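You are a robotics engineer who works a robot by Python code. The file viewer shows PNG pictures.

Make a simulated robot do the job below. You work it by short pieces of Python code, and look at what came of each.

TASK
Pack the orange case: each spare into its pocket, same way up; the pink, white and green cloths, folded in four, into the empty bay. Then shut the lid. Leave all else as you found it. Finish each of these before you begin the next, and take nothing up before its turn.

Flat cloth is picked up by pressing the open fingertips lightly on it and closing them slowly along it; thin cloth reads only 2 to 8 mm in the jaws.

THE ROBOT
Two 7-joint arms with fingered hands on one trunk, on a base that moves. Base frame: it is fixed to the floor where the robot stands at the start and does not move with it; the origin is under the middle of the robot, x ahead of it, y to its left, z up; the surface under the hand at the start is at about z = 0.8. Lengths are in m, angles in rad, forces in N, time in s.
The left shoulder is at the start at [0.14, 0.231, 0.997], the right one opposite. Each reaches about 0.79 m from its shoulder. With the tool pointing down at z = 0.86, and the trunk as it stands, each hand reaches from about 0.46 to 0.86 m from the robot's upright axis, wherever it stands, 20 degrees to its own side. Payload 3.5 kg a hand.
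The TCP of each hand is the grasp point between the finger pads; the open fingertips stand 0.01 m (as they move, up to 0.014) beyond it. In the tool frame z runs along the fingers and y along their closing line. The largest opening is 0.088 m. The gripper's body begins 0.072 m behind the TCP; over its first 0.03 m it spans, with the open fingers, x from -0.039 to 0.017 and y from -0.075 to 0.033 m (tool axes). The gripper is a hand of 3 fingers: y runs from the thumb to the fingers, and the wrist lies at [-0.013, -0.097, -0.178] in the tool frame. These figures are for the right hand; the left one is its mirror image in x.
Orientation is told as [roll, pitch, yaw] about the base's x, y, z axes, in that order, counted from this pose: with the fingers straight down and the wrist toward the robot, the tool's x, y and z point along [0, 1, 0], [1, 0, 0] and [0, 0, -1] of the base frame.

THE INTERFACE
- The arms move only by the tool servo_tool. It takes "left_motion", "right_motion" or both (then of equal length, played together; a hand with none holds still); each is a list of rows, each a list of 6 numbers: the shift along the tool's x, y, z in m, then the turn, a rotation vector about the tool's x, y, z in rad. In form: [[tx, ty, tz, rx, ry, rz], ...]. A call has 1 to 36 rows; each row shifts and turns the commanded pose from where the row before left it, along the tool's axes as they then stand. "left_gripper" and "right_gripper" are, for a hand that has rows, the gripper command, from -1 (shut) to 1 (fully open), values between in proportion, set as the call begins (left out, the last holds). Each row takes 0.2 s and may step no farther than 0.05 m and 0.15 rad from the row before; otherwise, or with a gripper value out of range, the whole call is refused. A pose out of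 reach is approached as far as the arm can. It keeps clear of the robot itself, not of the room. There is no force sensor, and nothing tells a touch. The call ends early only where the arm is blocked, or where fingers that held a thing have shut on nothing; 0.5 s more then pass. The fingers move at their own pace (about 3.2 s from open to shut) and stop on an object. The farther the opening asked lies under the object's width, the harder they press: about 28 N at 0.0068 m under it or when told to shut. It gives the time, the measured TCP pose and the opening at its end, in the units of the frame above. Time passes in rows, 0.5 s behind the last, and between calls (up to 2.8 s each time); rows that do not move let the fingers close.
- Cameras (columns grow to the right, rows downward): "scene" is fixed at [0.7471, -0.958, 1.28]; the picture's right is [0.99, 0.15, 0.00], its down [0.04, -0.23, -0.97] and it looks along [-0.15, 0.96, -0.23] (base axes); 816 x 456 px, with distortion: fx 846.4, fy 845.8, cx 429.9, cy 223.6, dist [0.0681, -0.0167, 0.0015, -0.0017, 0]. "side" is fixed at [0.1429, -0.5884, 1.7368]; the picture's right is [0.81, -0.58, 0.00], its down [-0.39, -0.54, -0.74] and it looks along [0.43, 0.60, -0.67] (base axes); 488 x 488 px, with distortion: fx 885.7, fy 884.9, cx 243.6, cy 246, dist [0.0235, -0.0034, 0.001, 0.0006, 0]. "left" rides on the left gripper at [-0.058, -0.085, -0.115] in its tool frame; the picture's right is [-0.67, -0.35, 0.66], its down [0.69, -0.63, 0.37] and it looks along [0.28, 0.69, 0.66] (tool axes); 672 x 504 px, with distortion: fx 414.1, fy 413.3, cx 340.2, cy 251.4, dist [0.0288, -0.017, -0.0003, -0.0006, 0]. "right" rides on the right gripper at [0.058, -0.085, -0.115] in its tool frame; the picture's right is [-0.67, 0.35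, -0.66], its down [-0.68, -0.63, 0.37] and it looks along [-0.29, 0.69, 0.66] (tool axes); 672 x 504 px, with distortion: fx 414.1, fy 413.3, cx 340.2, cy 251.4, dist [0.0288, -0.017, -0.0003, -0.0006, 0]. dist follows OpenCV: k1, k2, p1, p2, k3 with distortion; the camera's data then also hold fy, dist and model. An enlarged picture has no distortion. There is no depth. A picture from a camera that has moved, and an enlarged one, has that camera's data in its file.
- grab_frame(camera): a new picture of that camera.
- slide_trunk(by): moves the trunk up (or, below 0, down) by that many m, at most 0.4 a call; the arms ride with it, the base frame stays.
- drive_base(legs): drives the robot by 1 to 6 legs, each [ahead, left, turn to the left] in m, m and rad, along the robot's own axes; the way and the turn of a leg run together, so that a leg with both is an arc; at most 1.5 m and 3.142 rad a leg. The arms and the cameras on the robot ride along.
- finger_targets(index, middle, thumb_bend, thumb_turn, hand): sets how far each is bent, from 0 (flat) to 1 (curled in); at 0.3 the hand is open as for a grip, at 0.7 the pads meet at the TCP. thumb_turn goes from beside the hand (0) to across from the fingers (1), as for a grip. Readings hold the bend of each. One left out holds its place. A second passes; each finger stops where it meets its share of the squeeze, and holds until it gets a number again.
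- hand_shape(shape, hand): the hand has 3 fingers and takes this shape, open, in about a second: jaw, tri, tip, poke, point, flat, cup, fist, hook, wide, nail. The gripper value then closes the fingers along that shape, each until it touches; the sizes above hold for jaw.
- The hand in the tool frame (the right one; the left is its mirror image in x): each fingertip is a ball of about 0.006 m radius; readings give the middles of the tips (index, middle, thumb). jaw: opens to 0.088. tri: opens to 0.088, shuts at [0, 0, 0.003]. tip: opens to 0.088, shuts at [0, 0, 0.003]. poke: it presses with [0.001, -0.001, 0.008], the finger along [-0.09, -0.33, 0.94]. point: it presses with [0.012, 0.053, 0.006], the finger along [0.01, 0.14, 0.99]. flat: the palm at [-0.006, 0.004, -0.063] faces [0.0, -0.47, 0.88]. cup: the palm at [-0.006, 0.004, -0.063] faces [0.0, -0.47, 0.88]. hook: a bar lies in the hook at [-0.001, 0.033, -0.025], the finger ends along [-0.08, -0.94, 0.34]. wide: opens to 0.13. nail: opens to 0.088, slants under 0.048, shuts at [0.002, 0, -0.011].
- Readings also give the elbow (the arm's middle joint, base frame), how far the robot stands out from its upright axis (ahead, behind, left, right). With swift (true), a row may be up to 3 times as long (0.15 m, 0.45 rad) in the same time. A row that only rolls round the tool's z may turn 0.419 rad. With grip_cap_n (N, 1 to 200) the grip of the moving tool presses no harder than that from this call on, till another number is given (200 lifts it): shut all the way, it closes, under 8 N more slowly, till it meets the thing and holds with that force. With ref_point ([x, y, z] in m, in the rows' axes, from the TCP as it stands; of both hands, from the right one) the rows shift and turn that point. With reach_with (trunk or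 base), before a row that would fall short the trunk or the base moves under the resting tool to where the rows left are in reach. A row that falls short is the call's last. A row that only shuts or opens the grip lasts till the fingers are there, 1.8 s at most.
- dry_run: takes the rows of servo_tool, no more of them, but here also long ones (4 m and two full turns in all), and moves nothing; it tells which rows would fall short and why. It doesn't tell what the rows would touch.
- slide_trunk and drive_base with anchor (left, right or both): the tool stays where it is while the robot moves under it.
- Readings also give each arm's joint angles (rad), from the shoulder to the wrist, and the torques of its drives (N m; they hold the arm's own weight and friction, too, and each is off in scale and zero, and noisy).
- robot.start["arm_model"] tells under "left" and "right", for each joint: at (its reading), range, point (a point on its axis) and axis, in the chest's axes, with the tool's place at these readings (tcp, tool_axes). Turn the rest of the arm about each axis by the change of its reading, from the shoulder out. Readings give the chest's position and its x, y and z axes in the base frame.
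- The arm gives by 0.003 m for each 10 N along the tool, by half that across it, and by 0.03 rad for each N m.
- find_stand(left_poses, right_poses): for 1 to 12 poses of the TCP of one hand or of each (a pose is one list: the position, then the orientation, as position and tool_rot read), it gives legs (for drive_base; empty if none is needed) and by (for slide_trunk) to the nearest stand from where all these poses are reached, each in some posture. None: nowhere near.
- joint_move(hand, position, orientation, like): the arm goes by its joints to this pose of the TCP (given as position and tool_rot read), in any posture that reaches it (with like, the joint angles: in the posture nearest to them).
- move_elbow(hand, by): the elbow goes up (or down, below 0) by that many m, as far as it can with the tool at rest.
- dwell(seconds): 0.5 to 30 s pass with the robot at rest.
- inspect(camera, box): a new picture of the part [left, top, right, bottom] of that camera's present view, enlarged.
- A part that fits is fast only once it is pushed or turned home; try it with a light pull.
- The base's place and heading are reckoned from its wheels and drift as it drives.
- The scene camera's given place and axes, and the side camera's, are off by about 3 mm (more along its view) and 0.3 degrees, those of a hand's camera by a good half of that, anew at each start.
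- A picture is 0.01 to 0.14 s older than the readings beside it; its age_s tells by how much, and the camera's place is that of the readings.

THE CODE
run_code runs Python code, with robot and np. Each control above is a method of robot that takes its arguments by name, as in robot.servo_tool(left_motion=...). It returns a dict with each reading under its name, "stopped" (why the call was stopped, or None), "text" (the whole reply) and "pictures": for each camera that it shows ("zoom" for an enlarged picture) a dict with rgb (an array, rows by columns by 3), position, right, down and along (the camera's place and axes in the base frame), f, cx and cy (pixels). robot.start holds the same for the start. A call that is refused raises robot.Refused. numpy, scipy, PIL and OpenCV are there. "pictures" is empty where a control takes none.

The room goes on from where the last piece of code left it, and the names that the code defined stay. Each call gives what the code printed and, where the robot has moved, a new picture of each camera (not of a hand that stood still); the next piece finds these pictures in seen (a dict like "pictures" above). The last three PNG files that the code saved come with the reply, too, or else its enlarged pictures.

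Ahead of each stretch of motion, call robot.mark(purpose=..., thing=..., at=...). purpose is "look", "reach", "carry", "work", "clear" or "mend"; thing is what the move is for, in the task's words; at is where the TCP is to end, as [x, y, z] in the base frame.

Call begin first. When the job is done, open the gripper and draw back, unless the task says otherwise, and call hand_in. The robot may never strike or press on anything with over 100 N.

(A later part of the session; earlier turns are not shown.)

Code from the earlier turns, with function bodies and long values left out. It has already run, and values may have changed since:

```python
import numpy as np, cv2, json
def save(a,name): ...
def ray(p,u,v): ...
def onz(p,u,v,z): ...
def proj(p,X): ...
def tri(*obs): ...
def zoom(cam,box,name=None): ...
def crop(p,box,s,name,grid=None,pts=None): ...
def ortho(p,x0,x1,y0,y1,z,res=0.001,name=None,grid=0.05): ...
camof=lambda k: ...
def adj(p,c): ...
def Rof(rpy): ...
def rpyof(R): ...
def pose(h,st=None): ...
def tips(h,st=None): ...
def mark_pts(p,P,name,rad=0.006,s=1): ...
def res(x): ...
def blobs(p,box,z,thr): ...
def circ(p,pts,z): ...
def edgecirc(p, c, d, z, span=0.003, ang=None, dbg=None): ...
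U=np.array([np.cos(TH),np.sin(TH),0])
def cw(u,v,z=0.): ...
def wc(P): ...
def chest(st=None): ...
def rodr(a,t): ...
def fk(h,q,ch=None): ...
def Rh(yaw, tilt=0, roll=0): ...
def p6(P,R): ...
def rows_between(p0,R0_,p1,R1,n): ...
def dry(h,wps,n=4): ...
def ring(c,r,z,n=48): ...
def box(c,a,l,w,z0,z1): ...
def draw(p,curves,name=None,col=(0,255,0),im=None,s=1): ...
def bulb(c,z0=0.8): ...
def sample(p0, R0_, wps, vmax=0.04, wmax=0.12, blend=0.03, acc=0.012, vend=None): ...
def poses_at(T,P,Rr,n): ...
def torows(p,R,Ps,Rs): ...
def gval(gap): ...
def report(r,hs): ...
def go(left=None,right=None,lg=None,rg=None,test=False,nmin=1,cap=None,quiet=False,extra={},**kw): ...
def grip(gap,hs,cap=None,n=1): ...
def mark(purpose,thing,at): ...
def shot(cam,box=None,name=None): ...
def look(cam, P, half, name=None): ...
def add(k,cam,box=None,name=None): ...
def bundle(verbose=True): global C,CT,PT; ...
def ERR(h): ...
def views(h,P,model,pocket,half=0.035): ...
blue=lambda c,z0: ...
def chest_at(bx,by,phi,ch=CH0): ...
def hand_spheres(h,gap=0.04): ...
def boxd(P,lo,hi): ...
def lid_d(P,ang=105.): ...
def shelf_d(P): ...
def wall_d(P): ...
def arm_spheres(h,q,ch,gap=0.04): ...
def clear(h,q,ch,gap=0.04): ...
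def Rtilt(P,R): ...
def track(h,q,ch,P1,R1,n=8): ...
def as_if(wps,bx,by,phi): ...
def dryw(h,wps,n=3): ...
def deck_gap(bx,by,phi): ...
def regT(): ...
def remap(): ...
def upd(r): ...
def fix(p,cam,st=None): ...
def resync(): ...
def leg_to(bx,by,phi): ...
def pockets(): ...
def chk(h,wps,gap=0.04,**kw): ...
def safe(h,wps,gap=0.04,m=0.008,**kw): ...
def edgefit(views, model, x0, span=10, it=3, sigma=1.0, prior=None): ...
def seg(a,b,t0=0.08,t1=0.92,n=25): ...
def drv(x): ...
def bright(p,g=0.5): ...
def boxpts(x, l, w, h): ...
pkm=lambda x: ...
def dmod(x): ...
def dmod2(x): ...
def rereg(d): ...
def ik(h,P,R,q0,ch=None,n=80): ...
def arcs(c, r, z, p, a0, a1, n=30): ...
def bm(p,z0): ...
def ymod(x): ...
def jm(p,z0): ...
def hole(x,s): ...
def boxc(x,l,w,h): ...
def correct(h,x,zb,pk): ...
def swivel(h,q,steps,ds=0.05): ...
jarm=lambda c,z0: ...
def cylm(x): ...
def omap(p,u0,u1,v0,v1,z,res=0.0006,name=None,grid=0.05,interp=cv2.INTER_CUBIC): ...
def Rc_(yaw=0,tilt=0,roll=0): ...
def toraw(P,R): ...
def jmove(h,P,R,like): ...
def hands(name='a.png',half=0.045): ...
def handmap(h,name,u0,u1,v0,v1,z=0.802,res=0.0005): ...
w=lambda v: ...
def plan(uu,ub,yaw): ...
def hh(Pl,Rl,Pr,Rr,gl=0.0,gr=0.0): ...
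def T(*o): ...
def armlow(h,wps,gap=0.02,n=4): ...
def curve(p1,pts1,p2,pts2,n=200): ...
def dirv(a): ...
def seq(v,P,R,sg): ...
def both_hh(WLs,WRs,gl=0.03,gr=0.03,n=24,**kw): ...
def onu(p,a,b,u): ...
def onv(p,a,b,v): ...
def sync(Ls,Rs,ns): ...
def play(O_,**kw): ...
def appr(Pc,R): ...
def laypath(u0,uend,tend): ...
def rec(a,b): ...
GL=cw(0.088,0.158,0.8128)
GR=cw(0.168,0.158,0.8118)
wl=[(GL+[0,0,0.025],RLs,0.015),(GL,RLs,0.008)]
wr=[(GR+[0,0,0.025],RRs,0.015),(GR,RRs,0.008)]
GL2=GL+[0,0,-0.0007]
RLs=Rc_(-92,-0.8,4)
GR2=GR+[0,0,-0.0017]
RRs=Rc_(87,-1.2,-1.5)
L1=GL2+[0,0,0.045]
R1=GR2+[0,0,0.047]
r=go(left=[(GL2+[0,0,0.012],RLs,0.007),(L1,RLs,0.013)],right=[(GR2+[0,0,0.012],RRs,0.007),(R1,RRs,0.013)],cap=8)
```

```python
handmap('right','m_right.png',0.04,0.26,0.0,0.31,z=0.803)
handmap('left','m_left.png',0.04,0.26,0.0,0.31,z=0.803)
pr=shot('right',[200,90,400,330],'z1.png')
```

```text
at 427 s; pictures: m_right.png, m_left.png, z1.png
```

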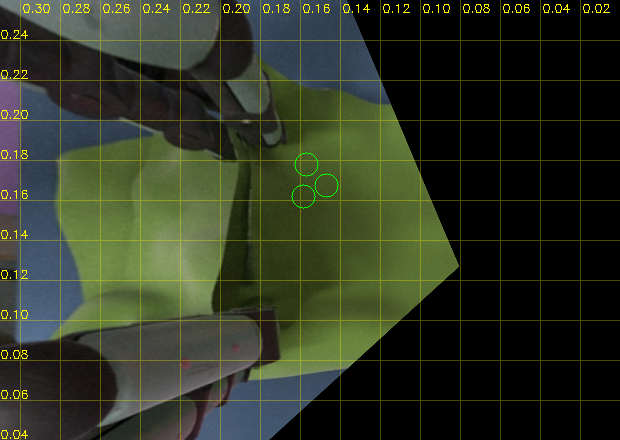

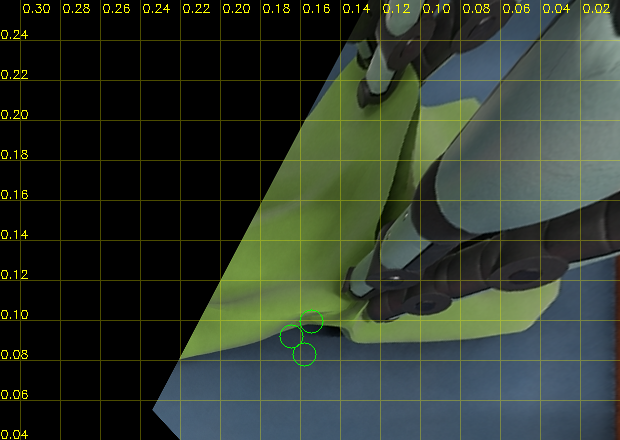

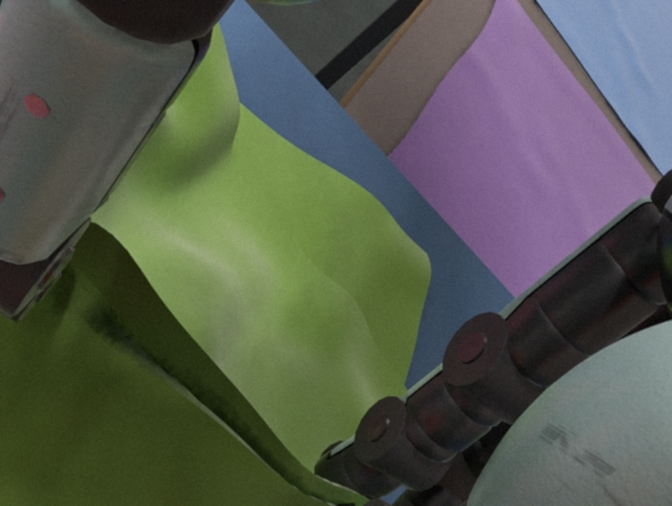

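```python
RL3=Rc_(-92,-0.8,10); RR3=Rc_(87,-1.2,2)
L2=cw(0.081,0.158,0.822); R2=cw(0.140,0.158,0.819)
wl=[(cw(0.084,0.158,0.842),RL3,0.008),(L2,RL3,0.008)]; wr=[(cw(0.147,0.158,0.843),RR3,0.012),(R2,RR3,0.009)]
print(hh(L2,RL3,R2,RR3,0,0), hh(L2,RL3,R2,RR3,0,0.03), min(both_hh(wl,wr,0,0)))
print(chk('right',wr,gap=0.0)); armlow('right',wr)
rr=go(left=wl,right=wr,test=True)
```

```text
(np.float64(0.029), 12, 12) (np.float64(0.029), 12, 12) 0.029
right lid (np.float64(0.05), 'sphere', 27, 'row', 0) shelf 0.234 lowest arm 0.866 ikerr 0.000 [ 1.64  0.36 -0.77  1.24  1.91 -1.58  0.02]
(np.float64(0.05), np.float64(0.23400041492936172))
[0.147 0.158 0.843] arm low [0.157 0.174 0.84 ] 0.832 | over spares (33, array([-0.003, -0.166,  0.931]), np.float64(0.884))
[0.14  0.158 0.819] arm low [0.15  0.174 0.816] 0.808 | over spares (33, array([-0.007, -0.17 ,  0.91 ]), np.float64(0.863))
7 rows: every row is in reach
at 427 s; pictures: scene, side
```

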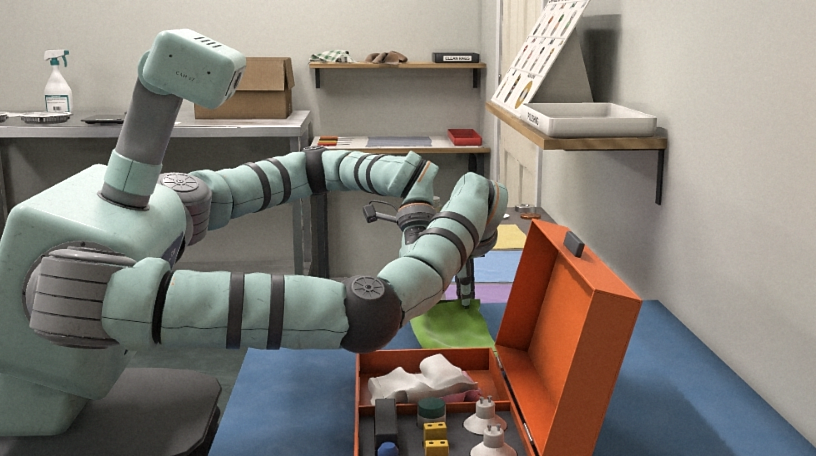

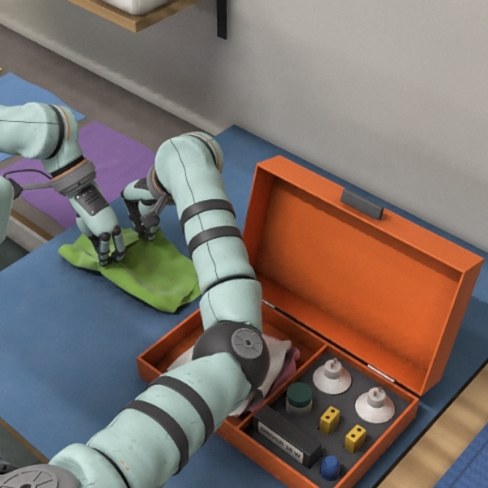

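```python
RR3=Rc_(87,2,2)
L2=cw(0.081,0.158,0.824); R2=cw(0.140,0.158,0.825)
wl=[(cw(0.084,0.158,0.843),RL3,0.008),(L2,RL3,0.008)]; wr=[(cw(0.147,0.158,0.845),RR3,0.012),(R2,RR3,0.009)]
armlow('right',wr[-1:])
mark('mend','green cloth',R2)
r=go(left=wl,right=wr)
print('elbow',wc(np.array(r['right_elbow'])))
handmap('right','m_right.png',0.04,0.26,0.0,0.31,z=0.803)
z3=look('side',cw(0.14,0.16,0.82),0.15,'z3.png')
z2=look('scene',cw(0.15,0.16,0.82),0.07,'z2.png')
```

```text
[0.14  0.158 0.825] arm low [0.15  0.173 0.821] 0.813 | over spares (33, array([-0.004, -0.164,  0.927]), np.float64(0.88))
left [0.527  0.293  0.8239] rpy [ 10.1  -1.1 -79.1] err mm [ 1.  -0.3 -0.1] gap 0.0 q [ 1.63  1.28 -1.13  2.02  2.13 -1.06 -0.34]
right [0.5846 0.307  0.8245] rpy [  2.1   2.1 100. ] err mm [ 1.1  0.4 -0.5] gap 0.0 q [ 1.71  0.36 -0.86  1.2   1.96 -1.57  0.04]
elbow [-0.00199474 -0.17000859  0.936     ]
at 429 s; pictures: scene, right, left, side, m_right.png, z3.png, z2.png
```

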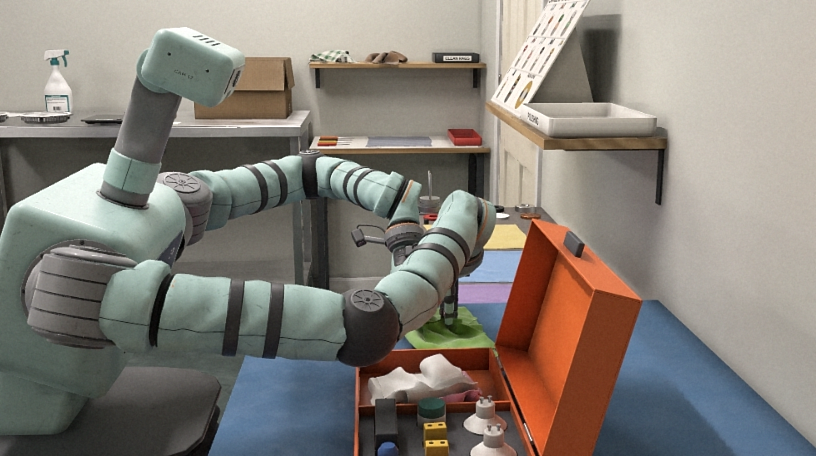

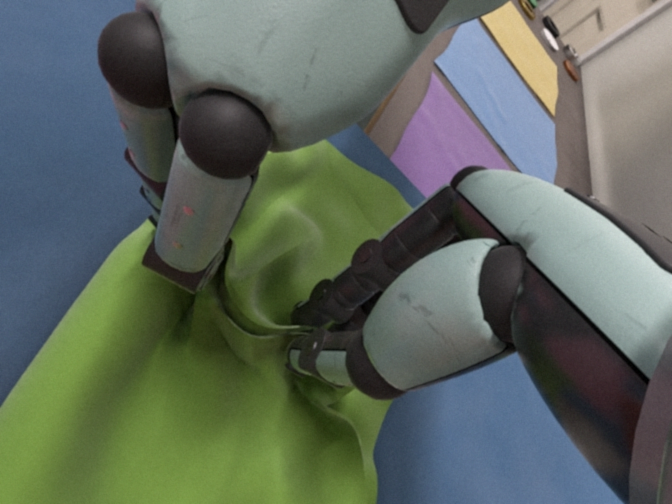

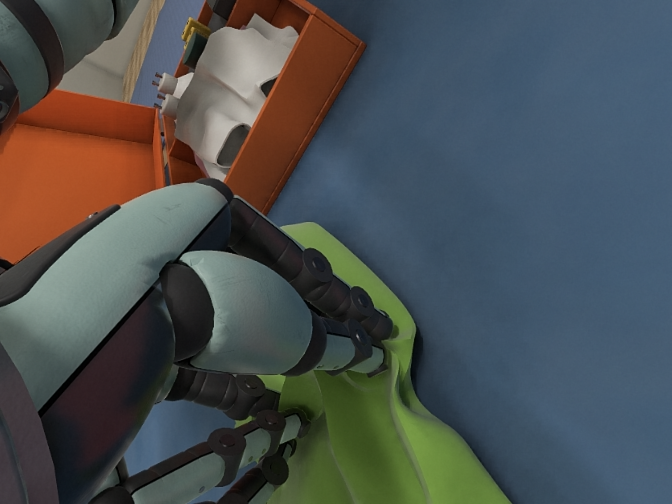

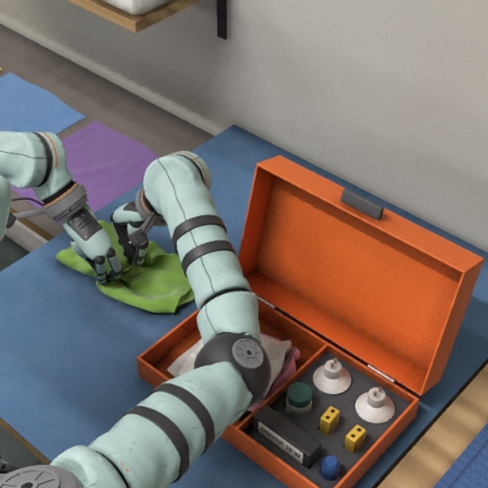

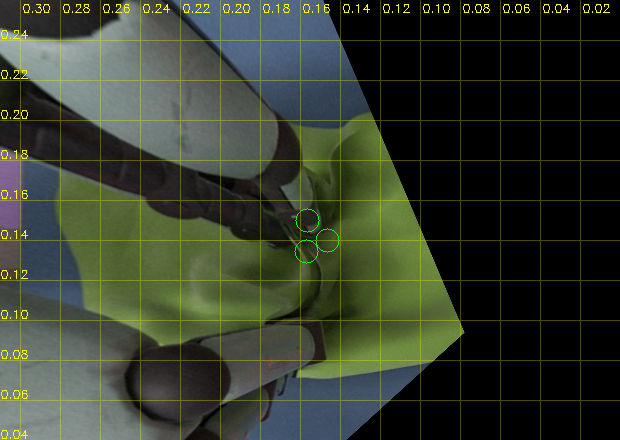

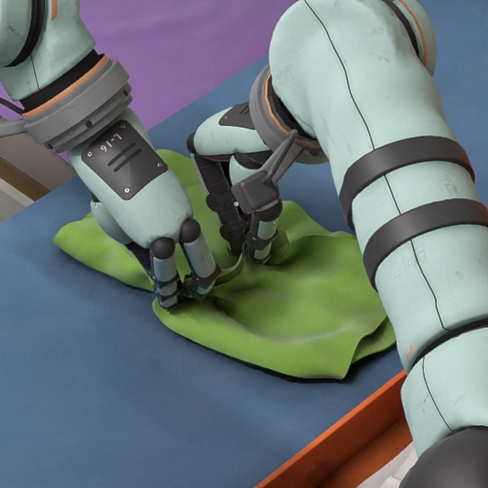

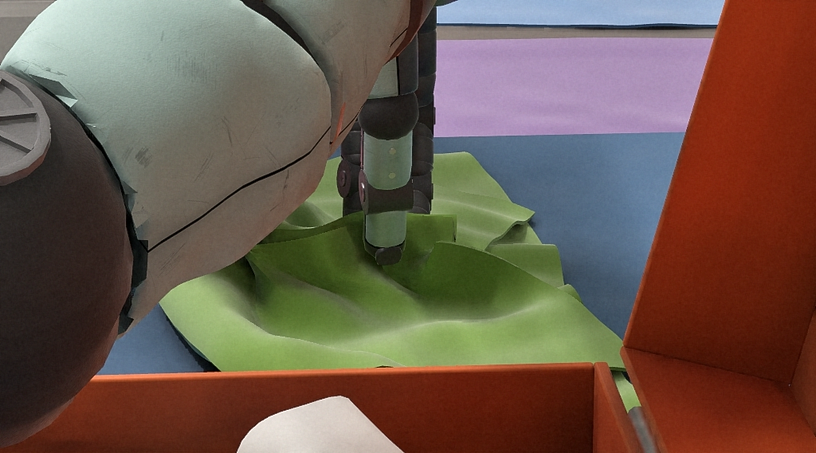

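```python
mark('mend','green cloth',cw(0.19,0.158,0.865))
r=go(right=[(R2,RR3)],rg=0.022,cap=15,nmin=3)
RRs=Rc_(87,-0.5,-4)
HR=cw(0.192,0.158,0.866)
wr=[(R2+[0,0,0.034]+0.003*U,RR3,0.014),(HR,RRs,0.02)]
print(chk('right',wr,gap=0.054))
r=go(right=wr,rg=0.052)
handmap('right','m_right.png',0.04,0.26,0.0,0.31,z=0.803)
z3=look('side',cw(0.15,0.16,0.81),0.12,'z3.png')
z2=look('scene',cw(0.16,0.16,0.81),0.055,'z2.png')
```

```text
right [0.5846 0.3071 0.8238] rpy [  2.1   2.1 100. ] err mm [ 1.1  0.5 -1.2] gap 0.0223 q [ 1.71  0.36 -0.86  1.2   1.96 -1.57  0.04]
right lid (np.float64(0.04), 'sphere', 27, 'row', 4) shelf 0.209 lowest arm 0.895 ikerr 0.000 [ 1.79  0.3  -0.71  0.98  1.9  -1.62 -0.13]
(np.float64(0.04), np.float64(0.20949092517775678))
right [0.6356 0.3188 0.8646] rpy [ -4.   -0.3 100.1] err mm [ 1.4  0.5 -1.4] gap 0.0508 q [ 1.81  0.32 -0.79  0.98  1.94 -1.57 -0.14]
at 432 s; pictures: scene, right, side, m_right.png, z3.png, z2.png
```

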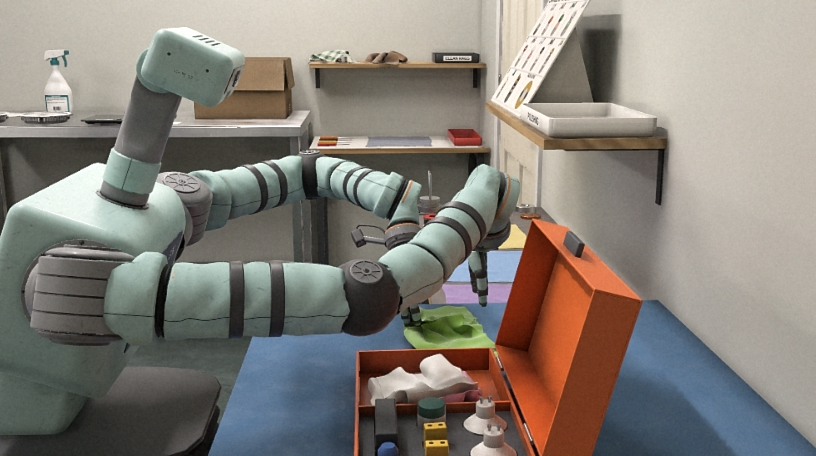

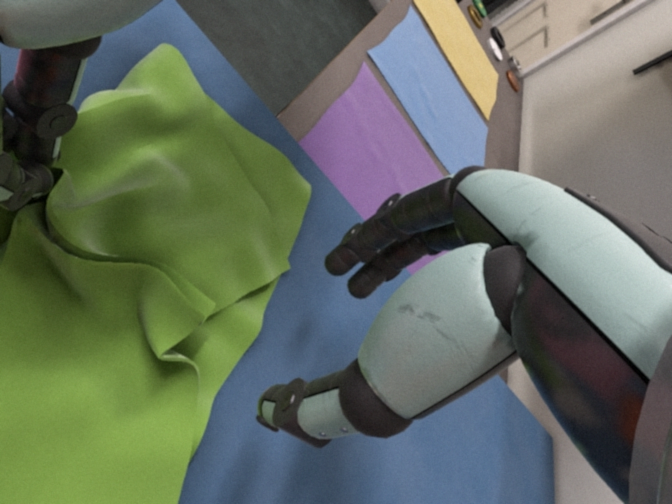

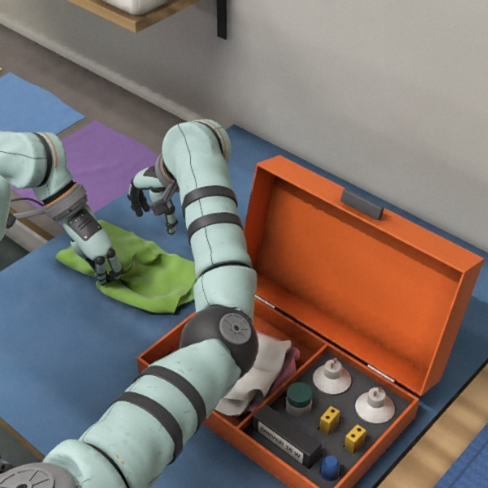

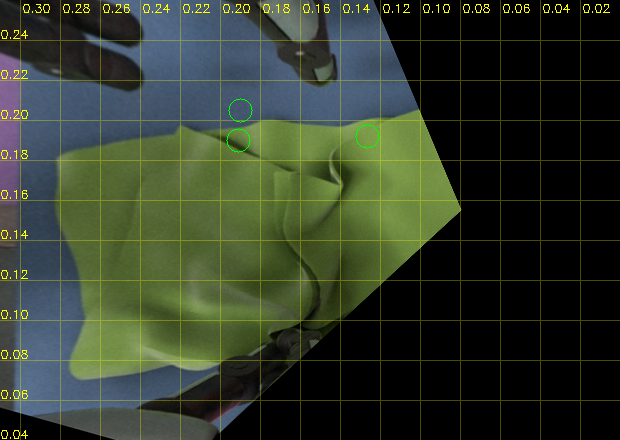

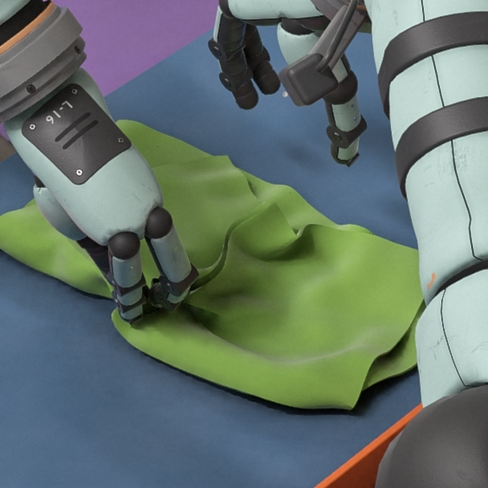

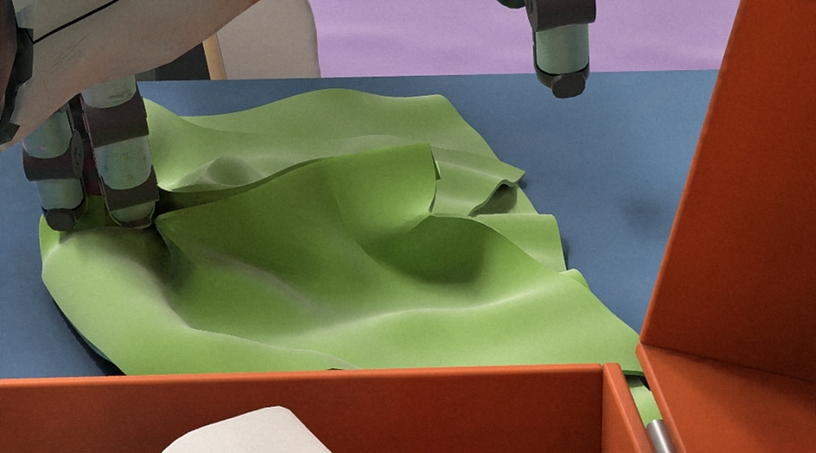

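```python
RRs=Rc_(87,-1.0,-3)
GR=cw(0.1872,0.1555,0.8103)
wr=[(GR+[0,0,0.028]+0.003*U,RRs,0.008),(GR+[0,0,0.0048],RRs,0.007)]
print(chk('right',wr,gap=0.046)); armlow('right',[(GR,RRs)])
mark('mend','green cloth',GR)
r=go(right=wr,rg=0.016,cap=25)
r=go(right=[(GR+[0,0,0.0036],RRs,0.0004),(GR,RRs,0.002)],rg=0.047,nmin=6)
print('elbow',wc(np.array(r['right_elbow'])))
print([wc(t).round(4) for t in tips('right')])
handmap('right','m_right.png',0.12,0.23,0.08,0.24,z=0.804,res=0.00025)
z3=look('side',cw(0.18,0.16,0.81),0.06,'z3.png')
z2=look('scene',cw(0.17,0.16,0.81),0.045,'z2.png')
```

```text
right lid (np.float64(0.024), 'sphere', 17, 'row', 5) shelf 0.215 lowest arm 0.873 ikerr 0.000 [ 1.67  0.29 -0.71  1.03  1.83 -1.56 -0.17]
(np.float64(0.024), np.float64(0.21507165750876045))
[0.187 0.156 0.81 ] arm low [0.183 0.172 0.807] 0.799 | over spares (33, array([-0.007, -0.151,  0.921]), np.float64(0.874))
right [0.6312 0.3156 0.8143] rpy [ -3.   -1.1 100.1] err mm [ 1.1  0.9 -0.8] gap 0.0146 q [ 1.7   0.32 -0.8   1.03  1.87 -1.49 -0.18]
right [0.6314 0.3152 0.8108] rpy [ -3.   -1.  100.1] err mm [1.3 0.5 0.5] gap 0.0459 q [ 1.7   0.31 -0.8   1.03  1.87 -1.49 -0.19]
elbow [-0.0053665  -0.15794081  0.929     ]
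[array([0.185 , 0.1843, 0.8075]), array([0.1993, 0.1844, 0.8085]), array([0.1882, 0.1256, 0.8072])]
at 436 s; pictures: scene, right, side, m_right.png, z3.png, z2.png
```

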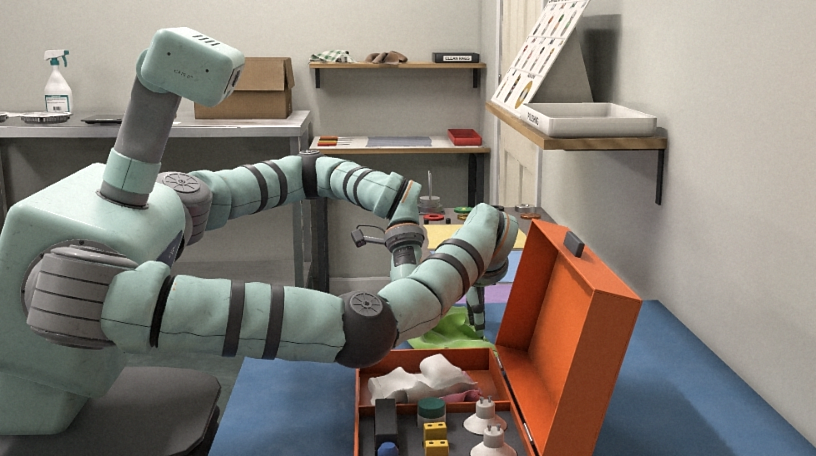

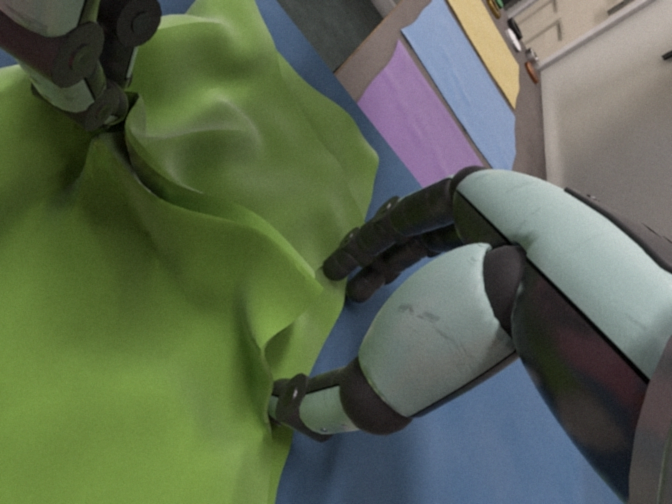

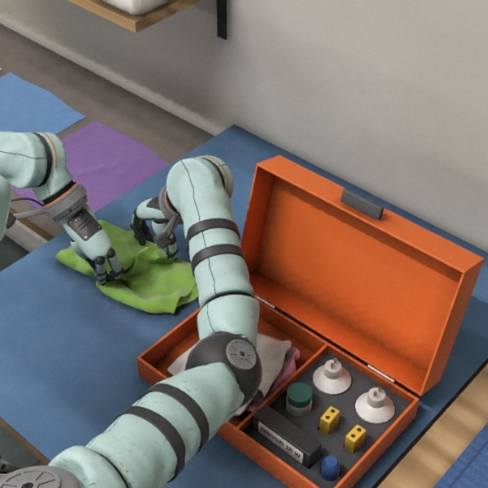

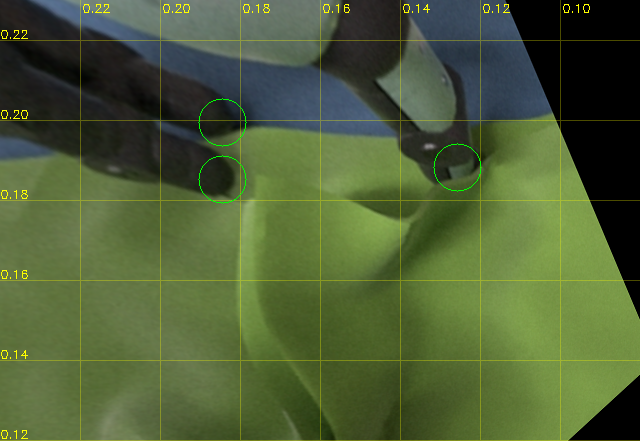

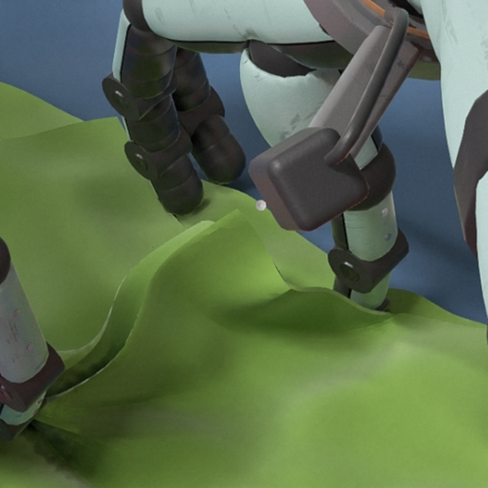

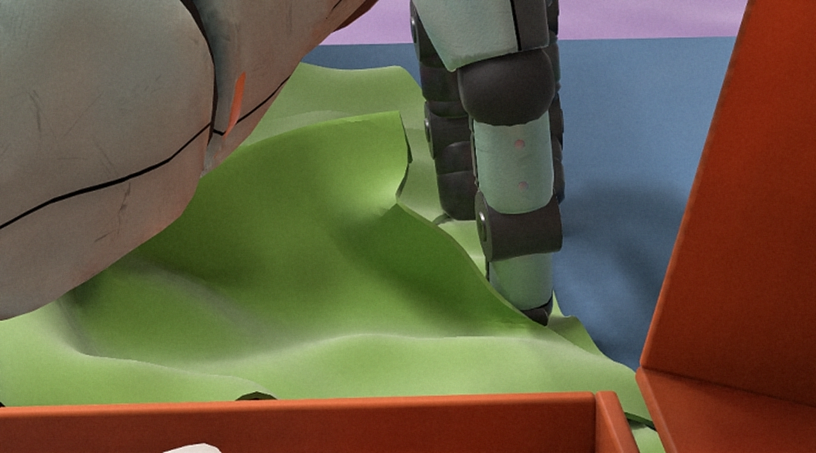

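```python
GR2=GR+0.001*U
mark('mend','green cloth',GR2)
r=go(right=[(GR2,RRs)],rg=0,cap=10,nmin=10)
print([wc(t).round(4) for t in tips('right')])
handmap('right','m_right.png',0.06,0.23,0.06,0.30,z=0.804,res=0.0004)
z3=look('side',cw(0.17,0.16,0.81),0.09,'z3.png')
z2=look('scene',cw(0.17,0.16,0.81),0.045,'z2.png')
```

```text
right [0.6319 0.3157 0.8099] rpy [ -3.   -1.1 100.1] err mm [ 0.8  0.7 -0.4] gap 0.0019 q [ 1.7   0.31 -0.8   1.02  1.87 -1.48 -0.19]
[array([0.1847, 0.1616, 0.808 ]), array([0.198 , 0.1512, 0.8094]), array([0.1877, 0.1503, 0.8096])]
at 440 s; pictures: scene, right, side, m_right.png, z3.png, z2.png
```

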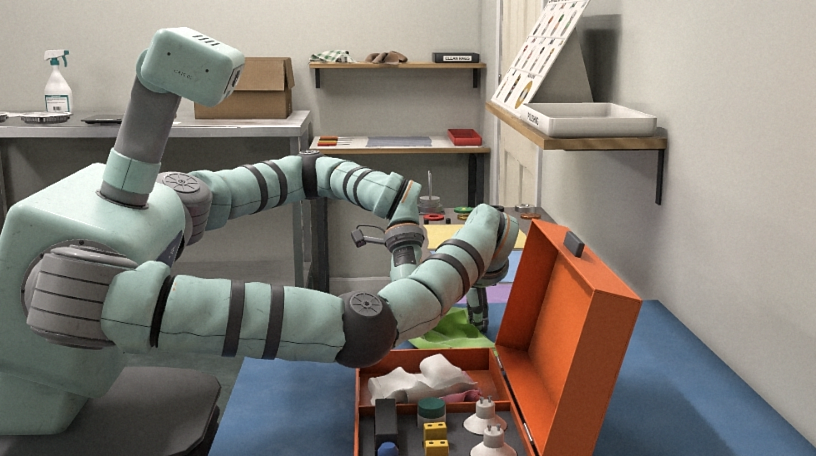

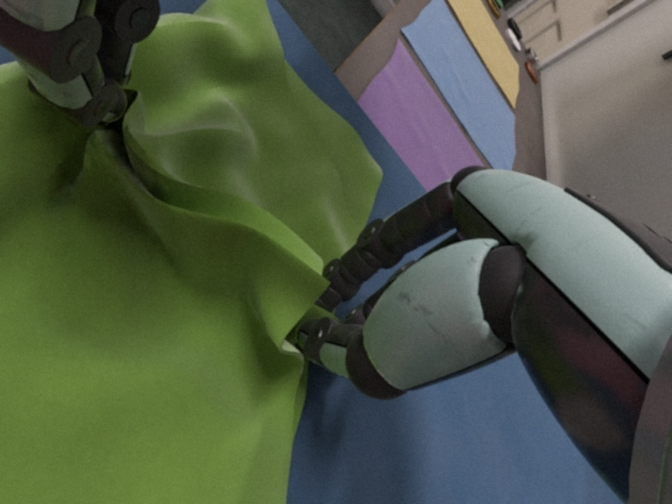

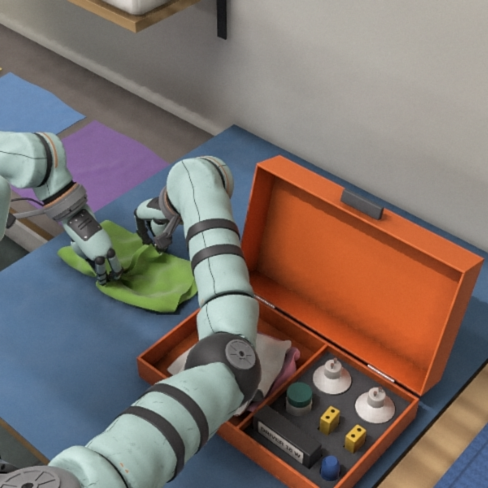

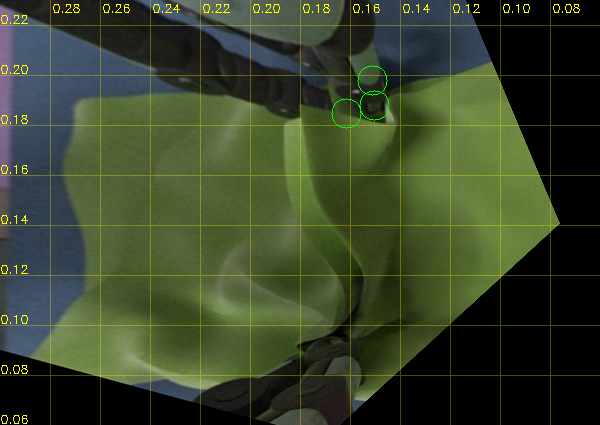

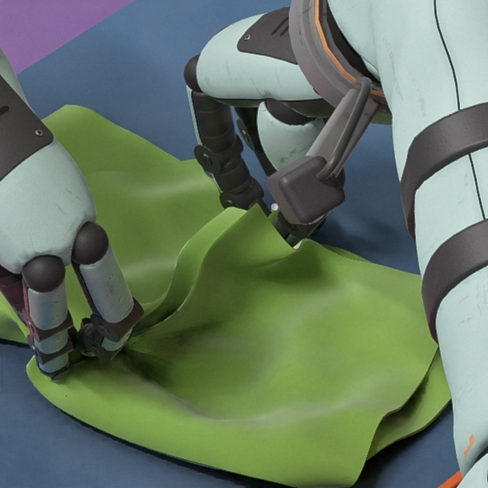

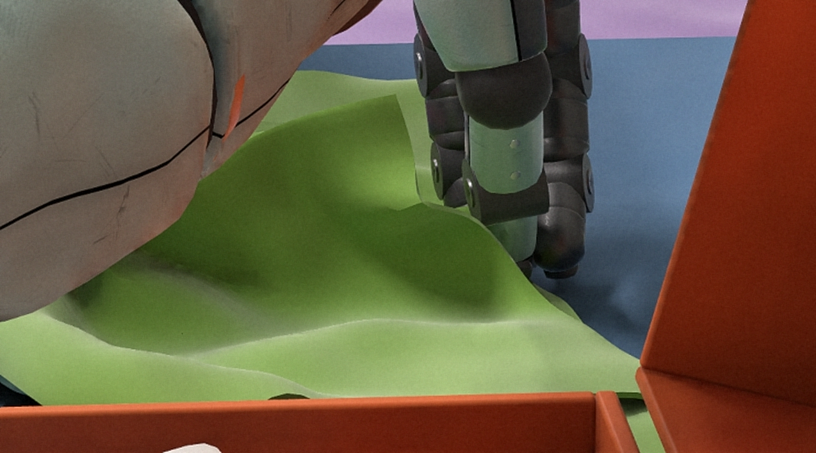

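```python
RL4=Rc_(-92,-0.8,5)
L3=cw(0.080,0.157,0.864); R3=cw(0.184,0.157,0.862)
mark('work','green cloth',R3)
r=go(left=[(L2+[0,0,0.004],RL3,0.003),(L3,RL4,0.011)],right=[(GR2+[0,0,0.012],RRs,0.007),(R3,RRs,0.012)],cap=8)
print([wc(t).round(4) for t in tips('right')])
z3=look('side',cw(0.14,0.16,0.82),0.14,'z3.png')
z2=look('scene',cw(0.15,0.16,0.835),0.07,'z2.png')
```

```text
left [0.5268 0.2919 0.8635] rpy [  4.8  -1.1 -79.1] err mm [ 1.5 -0.2 -0.5] gap 0.0 q [ 1.72  1.27 -1.12  1.93  2.34 -1.21 -0.3 ]
right [0.6277 0.3157 0.8609] rpy [ -3.   -1.  100.1] err mm [ 1.1  0.2 -1.1] gap 0.0019 q [ 1.78  0.34 -0.78  1.04  1.94 -1.57 -0.11]
[array([0.1812, 0.162 , 0.8588]), array([0.1931, 0.152 , 0.8587]), array([0.184 , 0.1513, 0.8597])]
at 442 s; pictures: scene, right, left, side, z3.png, z2.png
```

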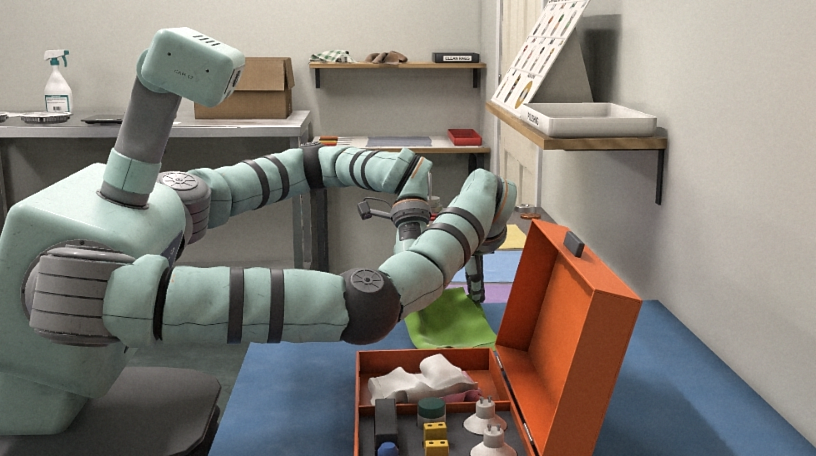

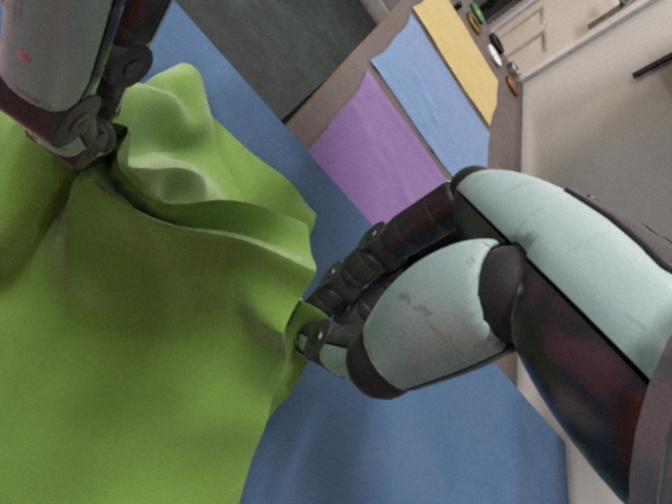

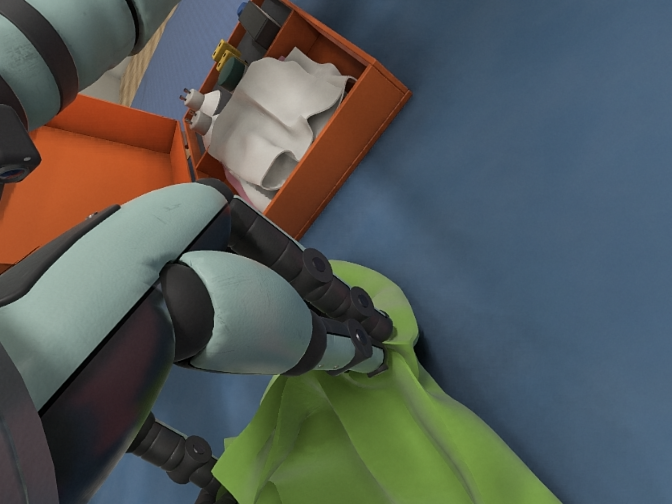

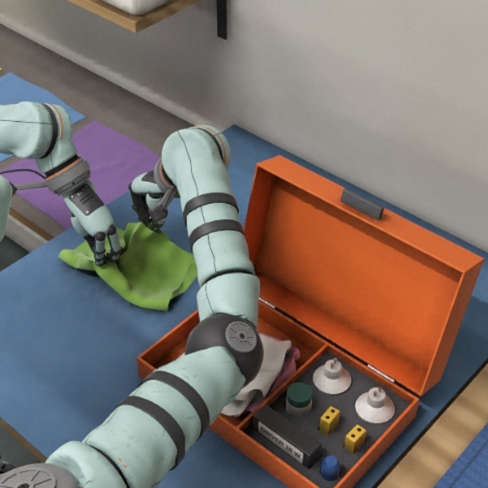

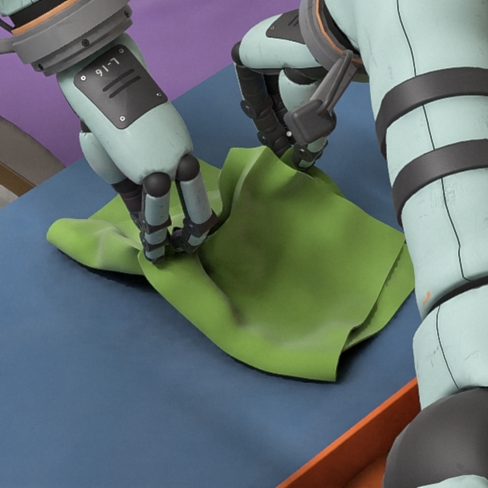

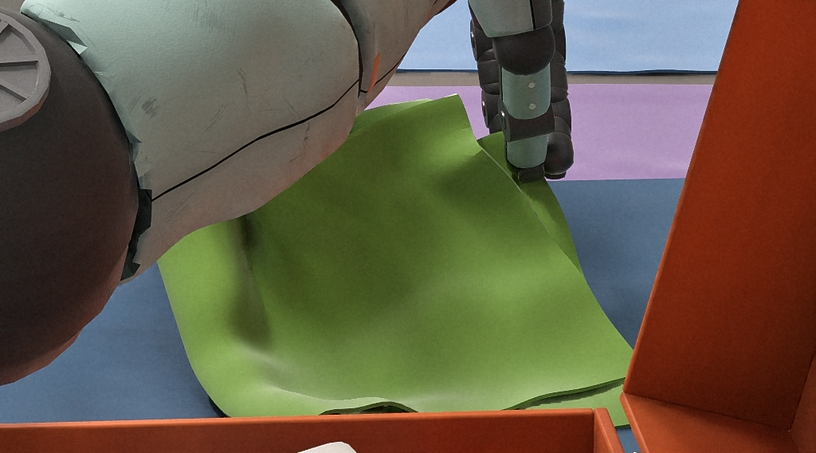

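```python
RL5=Rc_(-92,0,2); RR5=Rc_(88,-3,-1)
L4=cw(0.050,0.150,0.962); R4=cw(0.152,0.150,0.962)
wl=[(cw(0.072,0.157,0.905),Rc_(-92,-0.5,4),0.016),(L4,RL5,0.018)]; wr=[(cw(0.175,0.157,0.905),Rc_(87,-1.5,-2),0.016),(R4,RR5,0.018)]
print(chk('right',wr,gap=0.0), min(both_hh(wl,wr,0,0)))
rr=go(left=wl,right=wr,test=True)
if 'every row' in rr['text']:
    mark('carry','green cloth',R4)
    r=go(left=wl,right=wr)
    z3=look('side',cw(0.10,0.15,0.89),0.14,'z3.png')
    z2=look('scene',cw(0.10,0.15,0.89),0.10,'z2.png')
```

```text
right lid (np.float64(0.046), 'sphere', 27, 'row', 0) shelf 0.198 lowest arm 0.916 ikerr 0.000 [ 1.89  0.38 -0.64  1.11  2.09 -1.81  0.11]
(np.float64(0.046), np.float64(0.19798856802249254)) 0.044
7 rows: every row is in reach
left [0.499  0.2783 0.9612] rpy [  2.   -0.1 -79.1] err mm [ 1.4 -0.2 -0.8] gap 0.0 q [ 1.94  1.29 -1.07  1.91  2.58 -1.43 -0.1 ]
right [0.598  0.3022 0.9611] rpy [ -1.2  -2.8 101. ] err mm [ 1.   0.7 -0.9] gap 0.0019 q [ 1.92  0.41 -0.73  1.12  2.13 -1.72  0.08]
at 444 s; pictures: scene, right, left, side, z3.png, z2.png
```

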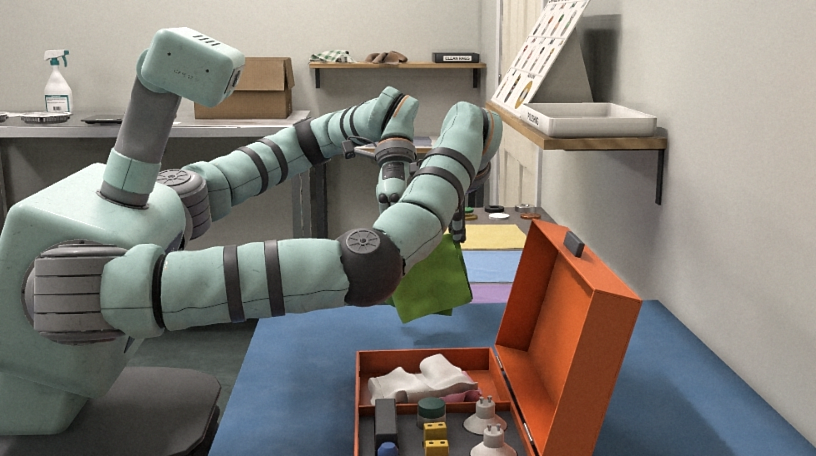

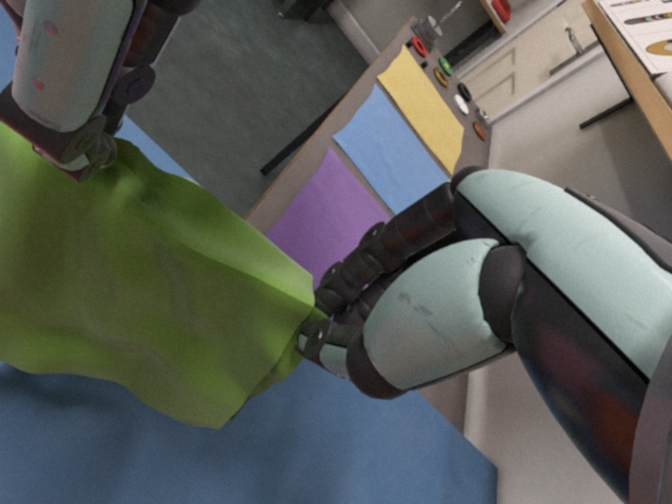

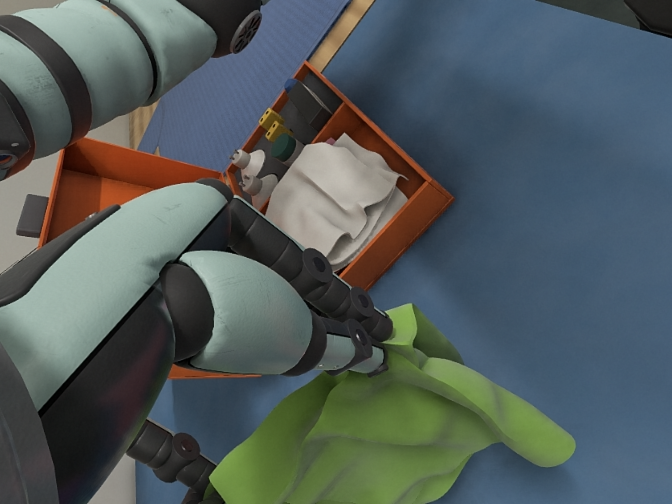

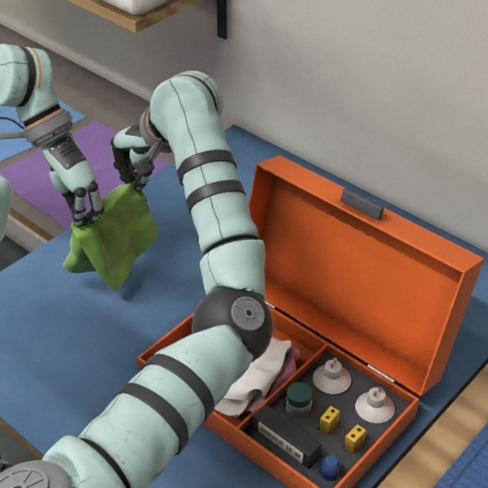

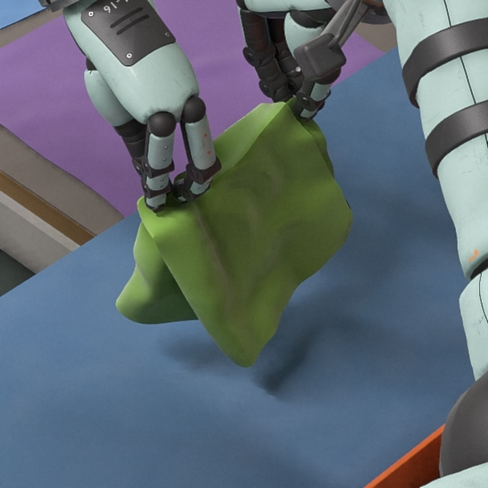

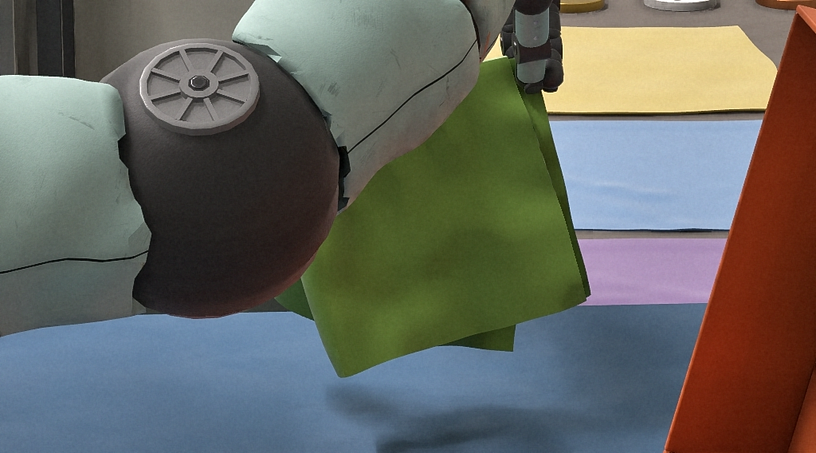

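```python
print('R crease',T((z3,247,365),(z2,340,377)))
print('R far',T((z3,351,222),(z2,590,297)))
print('L crease',T((z3,118,308),(z2,276,298)))
pl=shot('left'); 
print('L crease (left cam)',T((z3,118,308),(pl,572,452)))
print('L far',onv(z2,513,350,0.165),onv(z2,513,350,0.19))
zb=look('scene',cw(0.095,-0.085,0.83),0.11,'z1.png')
handmap('left','m_left.png',-0.02,0.21,-0.2,0.02,z=0.832)
```

```text
R crease (array([0.0686, 0.1227, 0.8328]), array([0.0012, 0.0012]))
R far (array([0.1798, 0.1473, 0.8572]), array([0.0004, 0.0004]))
L crease (array([0.0436, 0.2061, 0.8425]), array([0.0021, 0.0021]))
L crease (left cam) (array([0.0393, 0.1951, 0.8562]), array([0.0014, 0.0014]))
L far [0.1476 0.165  0.8273] [0.1502 0.19   0.8185]
at 445 s; pictures: z1.png, m_left.png
```

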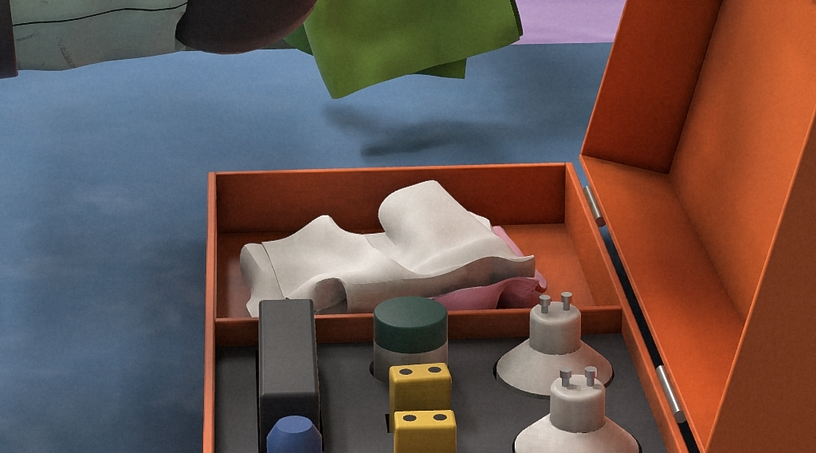

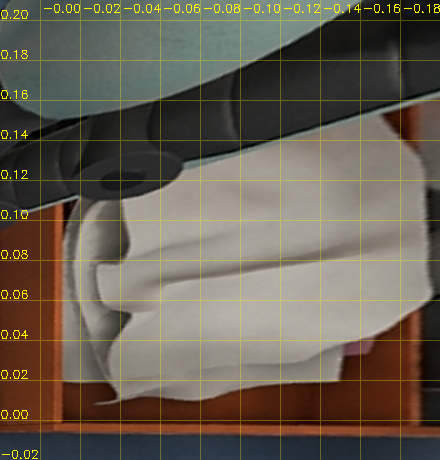

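```python
prof=[(0.108,0.948,1,-6,.02),(0.062,0.932,3,-9,.018),(0.0,0.927,6,-12,.018),(-0.04,0.918,8,-14,.016),(-0.08,0.902,8,-13,.014),(-0.116,0.883,6,-10,.012),(-0.140,0.867,3,-6,.01)]
WL=[(cw(0.043,v,z),Rc_(-92,tl,2),s) for v,z,tl,tr,s in prof]
WR=[(cw(0.145,v,z),Rc_(88,tr,-1),s) for v,z,tl,tr,s in prof]
print(min(both_hh(WL,WR,0,0)))
print(chk('right',WR,gap=0.0)); print(chk('left',WL,gap=0.0))
armlow('right',WR); armlow('left',WL[-3:])
rr=go(left=WL,right=WR,test=True)
```

```text
0.049
right lid (np.float64(0.035), 'sphere', 4, 'row', 19) shelf 0.213 lowest arm 0.859 ikerr 0.000 [ 1.29  1.   -0.38  1.53  2.42 -1.89 -0.21]
(np.float64(0.035), np.float64(0.21305240297462505))
left lid (np.float64(0.134), 'sphere', 4, 'row', 19) shelf 0.230 lowest arm 0.924 ikerr 0.000 [ 1.86  0.27 -0.96  1.4   1.91 -1.53  0.31]
(np.float64(0.134), np.float64(0.2303038508636532))
[0.145 0.108 0.948] arm low [0.141 0.124 0.947] 0.939 | over spares (33, array([ 0.001, -0.209,  0.971]), np.float64(0.924))
[0.145 0.062 0.932] arm low [0.141 0.078 0.931] 0.923 | over spares (33, array([-0.009, -0.251,  0.943]), np.float64(0.896))
[ 0.145 -0.     0.927] arm low [0.141 0.016 0.927] 0.919 | over spares (33, array([-0.028, -0.299,  0.925]), np.float64(0.878))
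[ 0.145 -0.04   0.918] arm low [ 0.141 -0.024  0.919] 0.911 | over spares (33, array([-0.044, -0.326,  0.912]), np.float64(0.865))
[ 0.145 -0.08   0.902] arm low [ 0.141 -0.064  0.903] 0.895 | over spares (21, array([-0.03 , -0.33 ,  0.928]), np.float64(0.888))
[ 0.145 -0.116  0.883] arm low [ 0.141 -0.1    0.883] 0.875 | over spares (10, array([ 0.143, -0.162,  0.915]), np.float64(0.903))
[ 0.145 -0.14   0.867] arm low [ 0.141 -0.124  0.866] 0.858 | over spares (9, array([ 0.144, -0.165,  0.879]), np.float64(0.87))
[ 0.043 -0.08   0.902] arm low [ 0.038 -0.095  0.897] 0.889 | over spares None
[ 0.043 -0.116  0.883] arm low [ 0.038 -0.131  0.878] 0.87 | over spares None
[ 0.043 -0.14   0.867] arm low [ 0.038 -0.156  0.863] 0.855 | over spares (1, array([ 0.036, -0.164,  0.878]), np.float64(0.869))
21 rows: every row is in reach
at 445 s; pictures: scene, side
```

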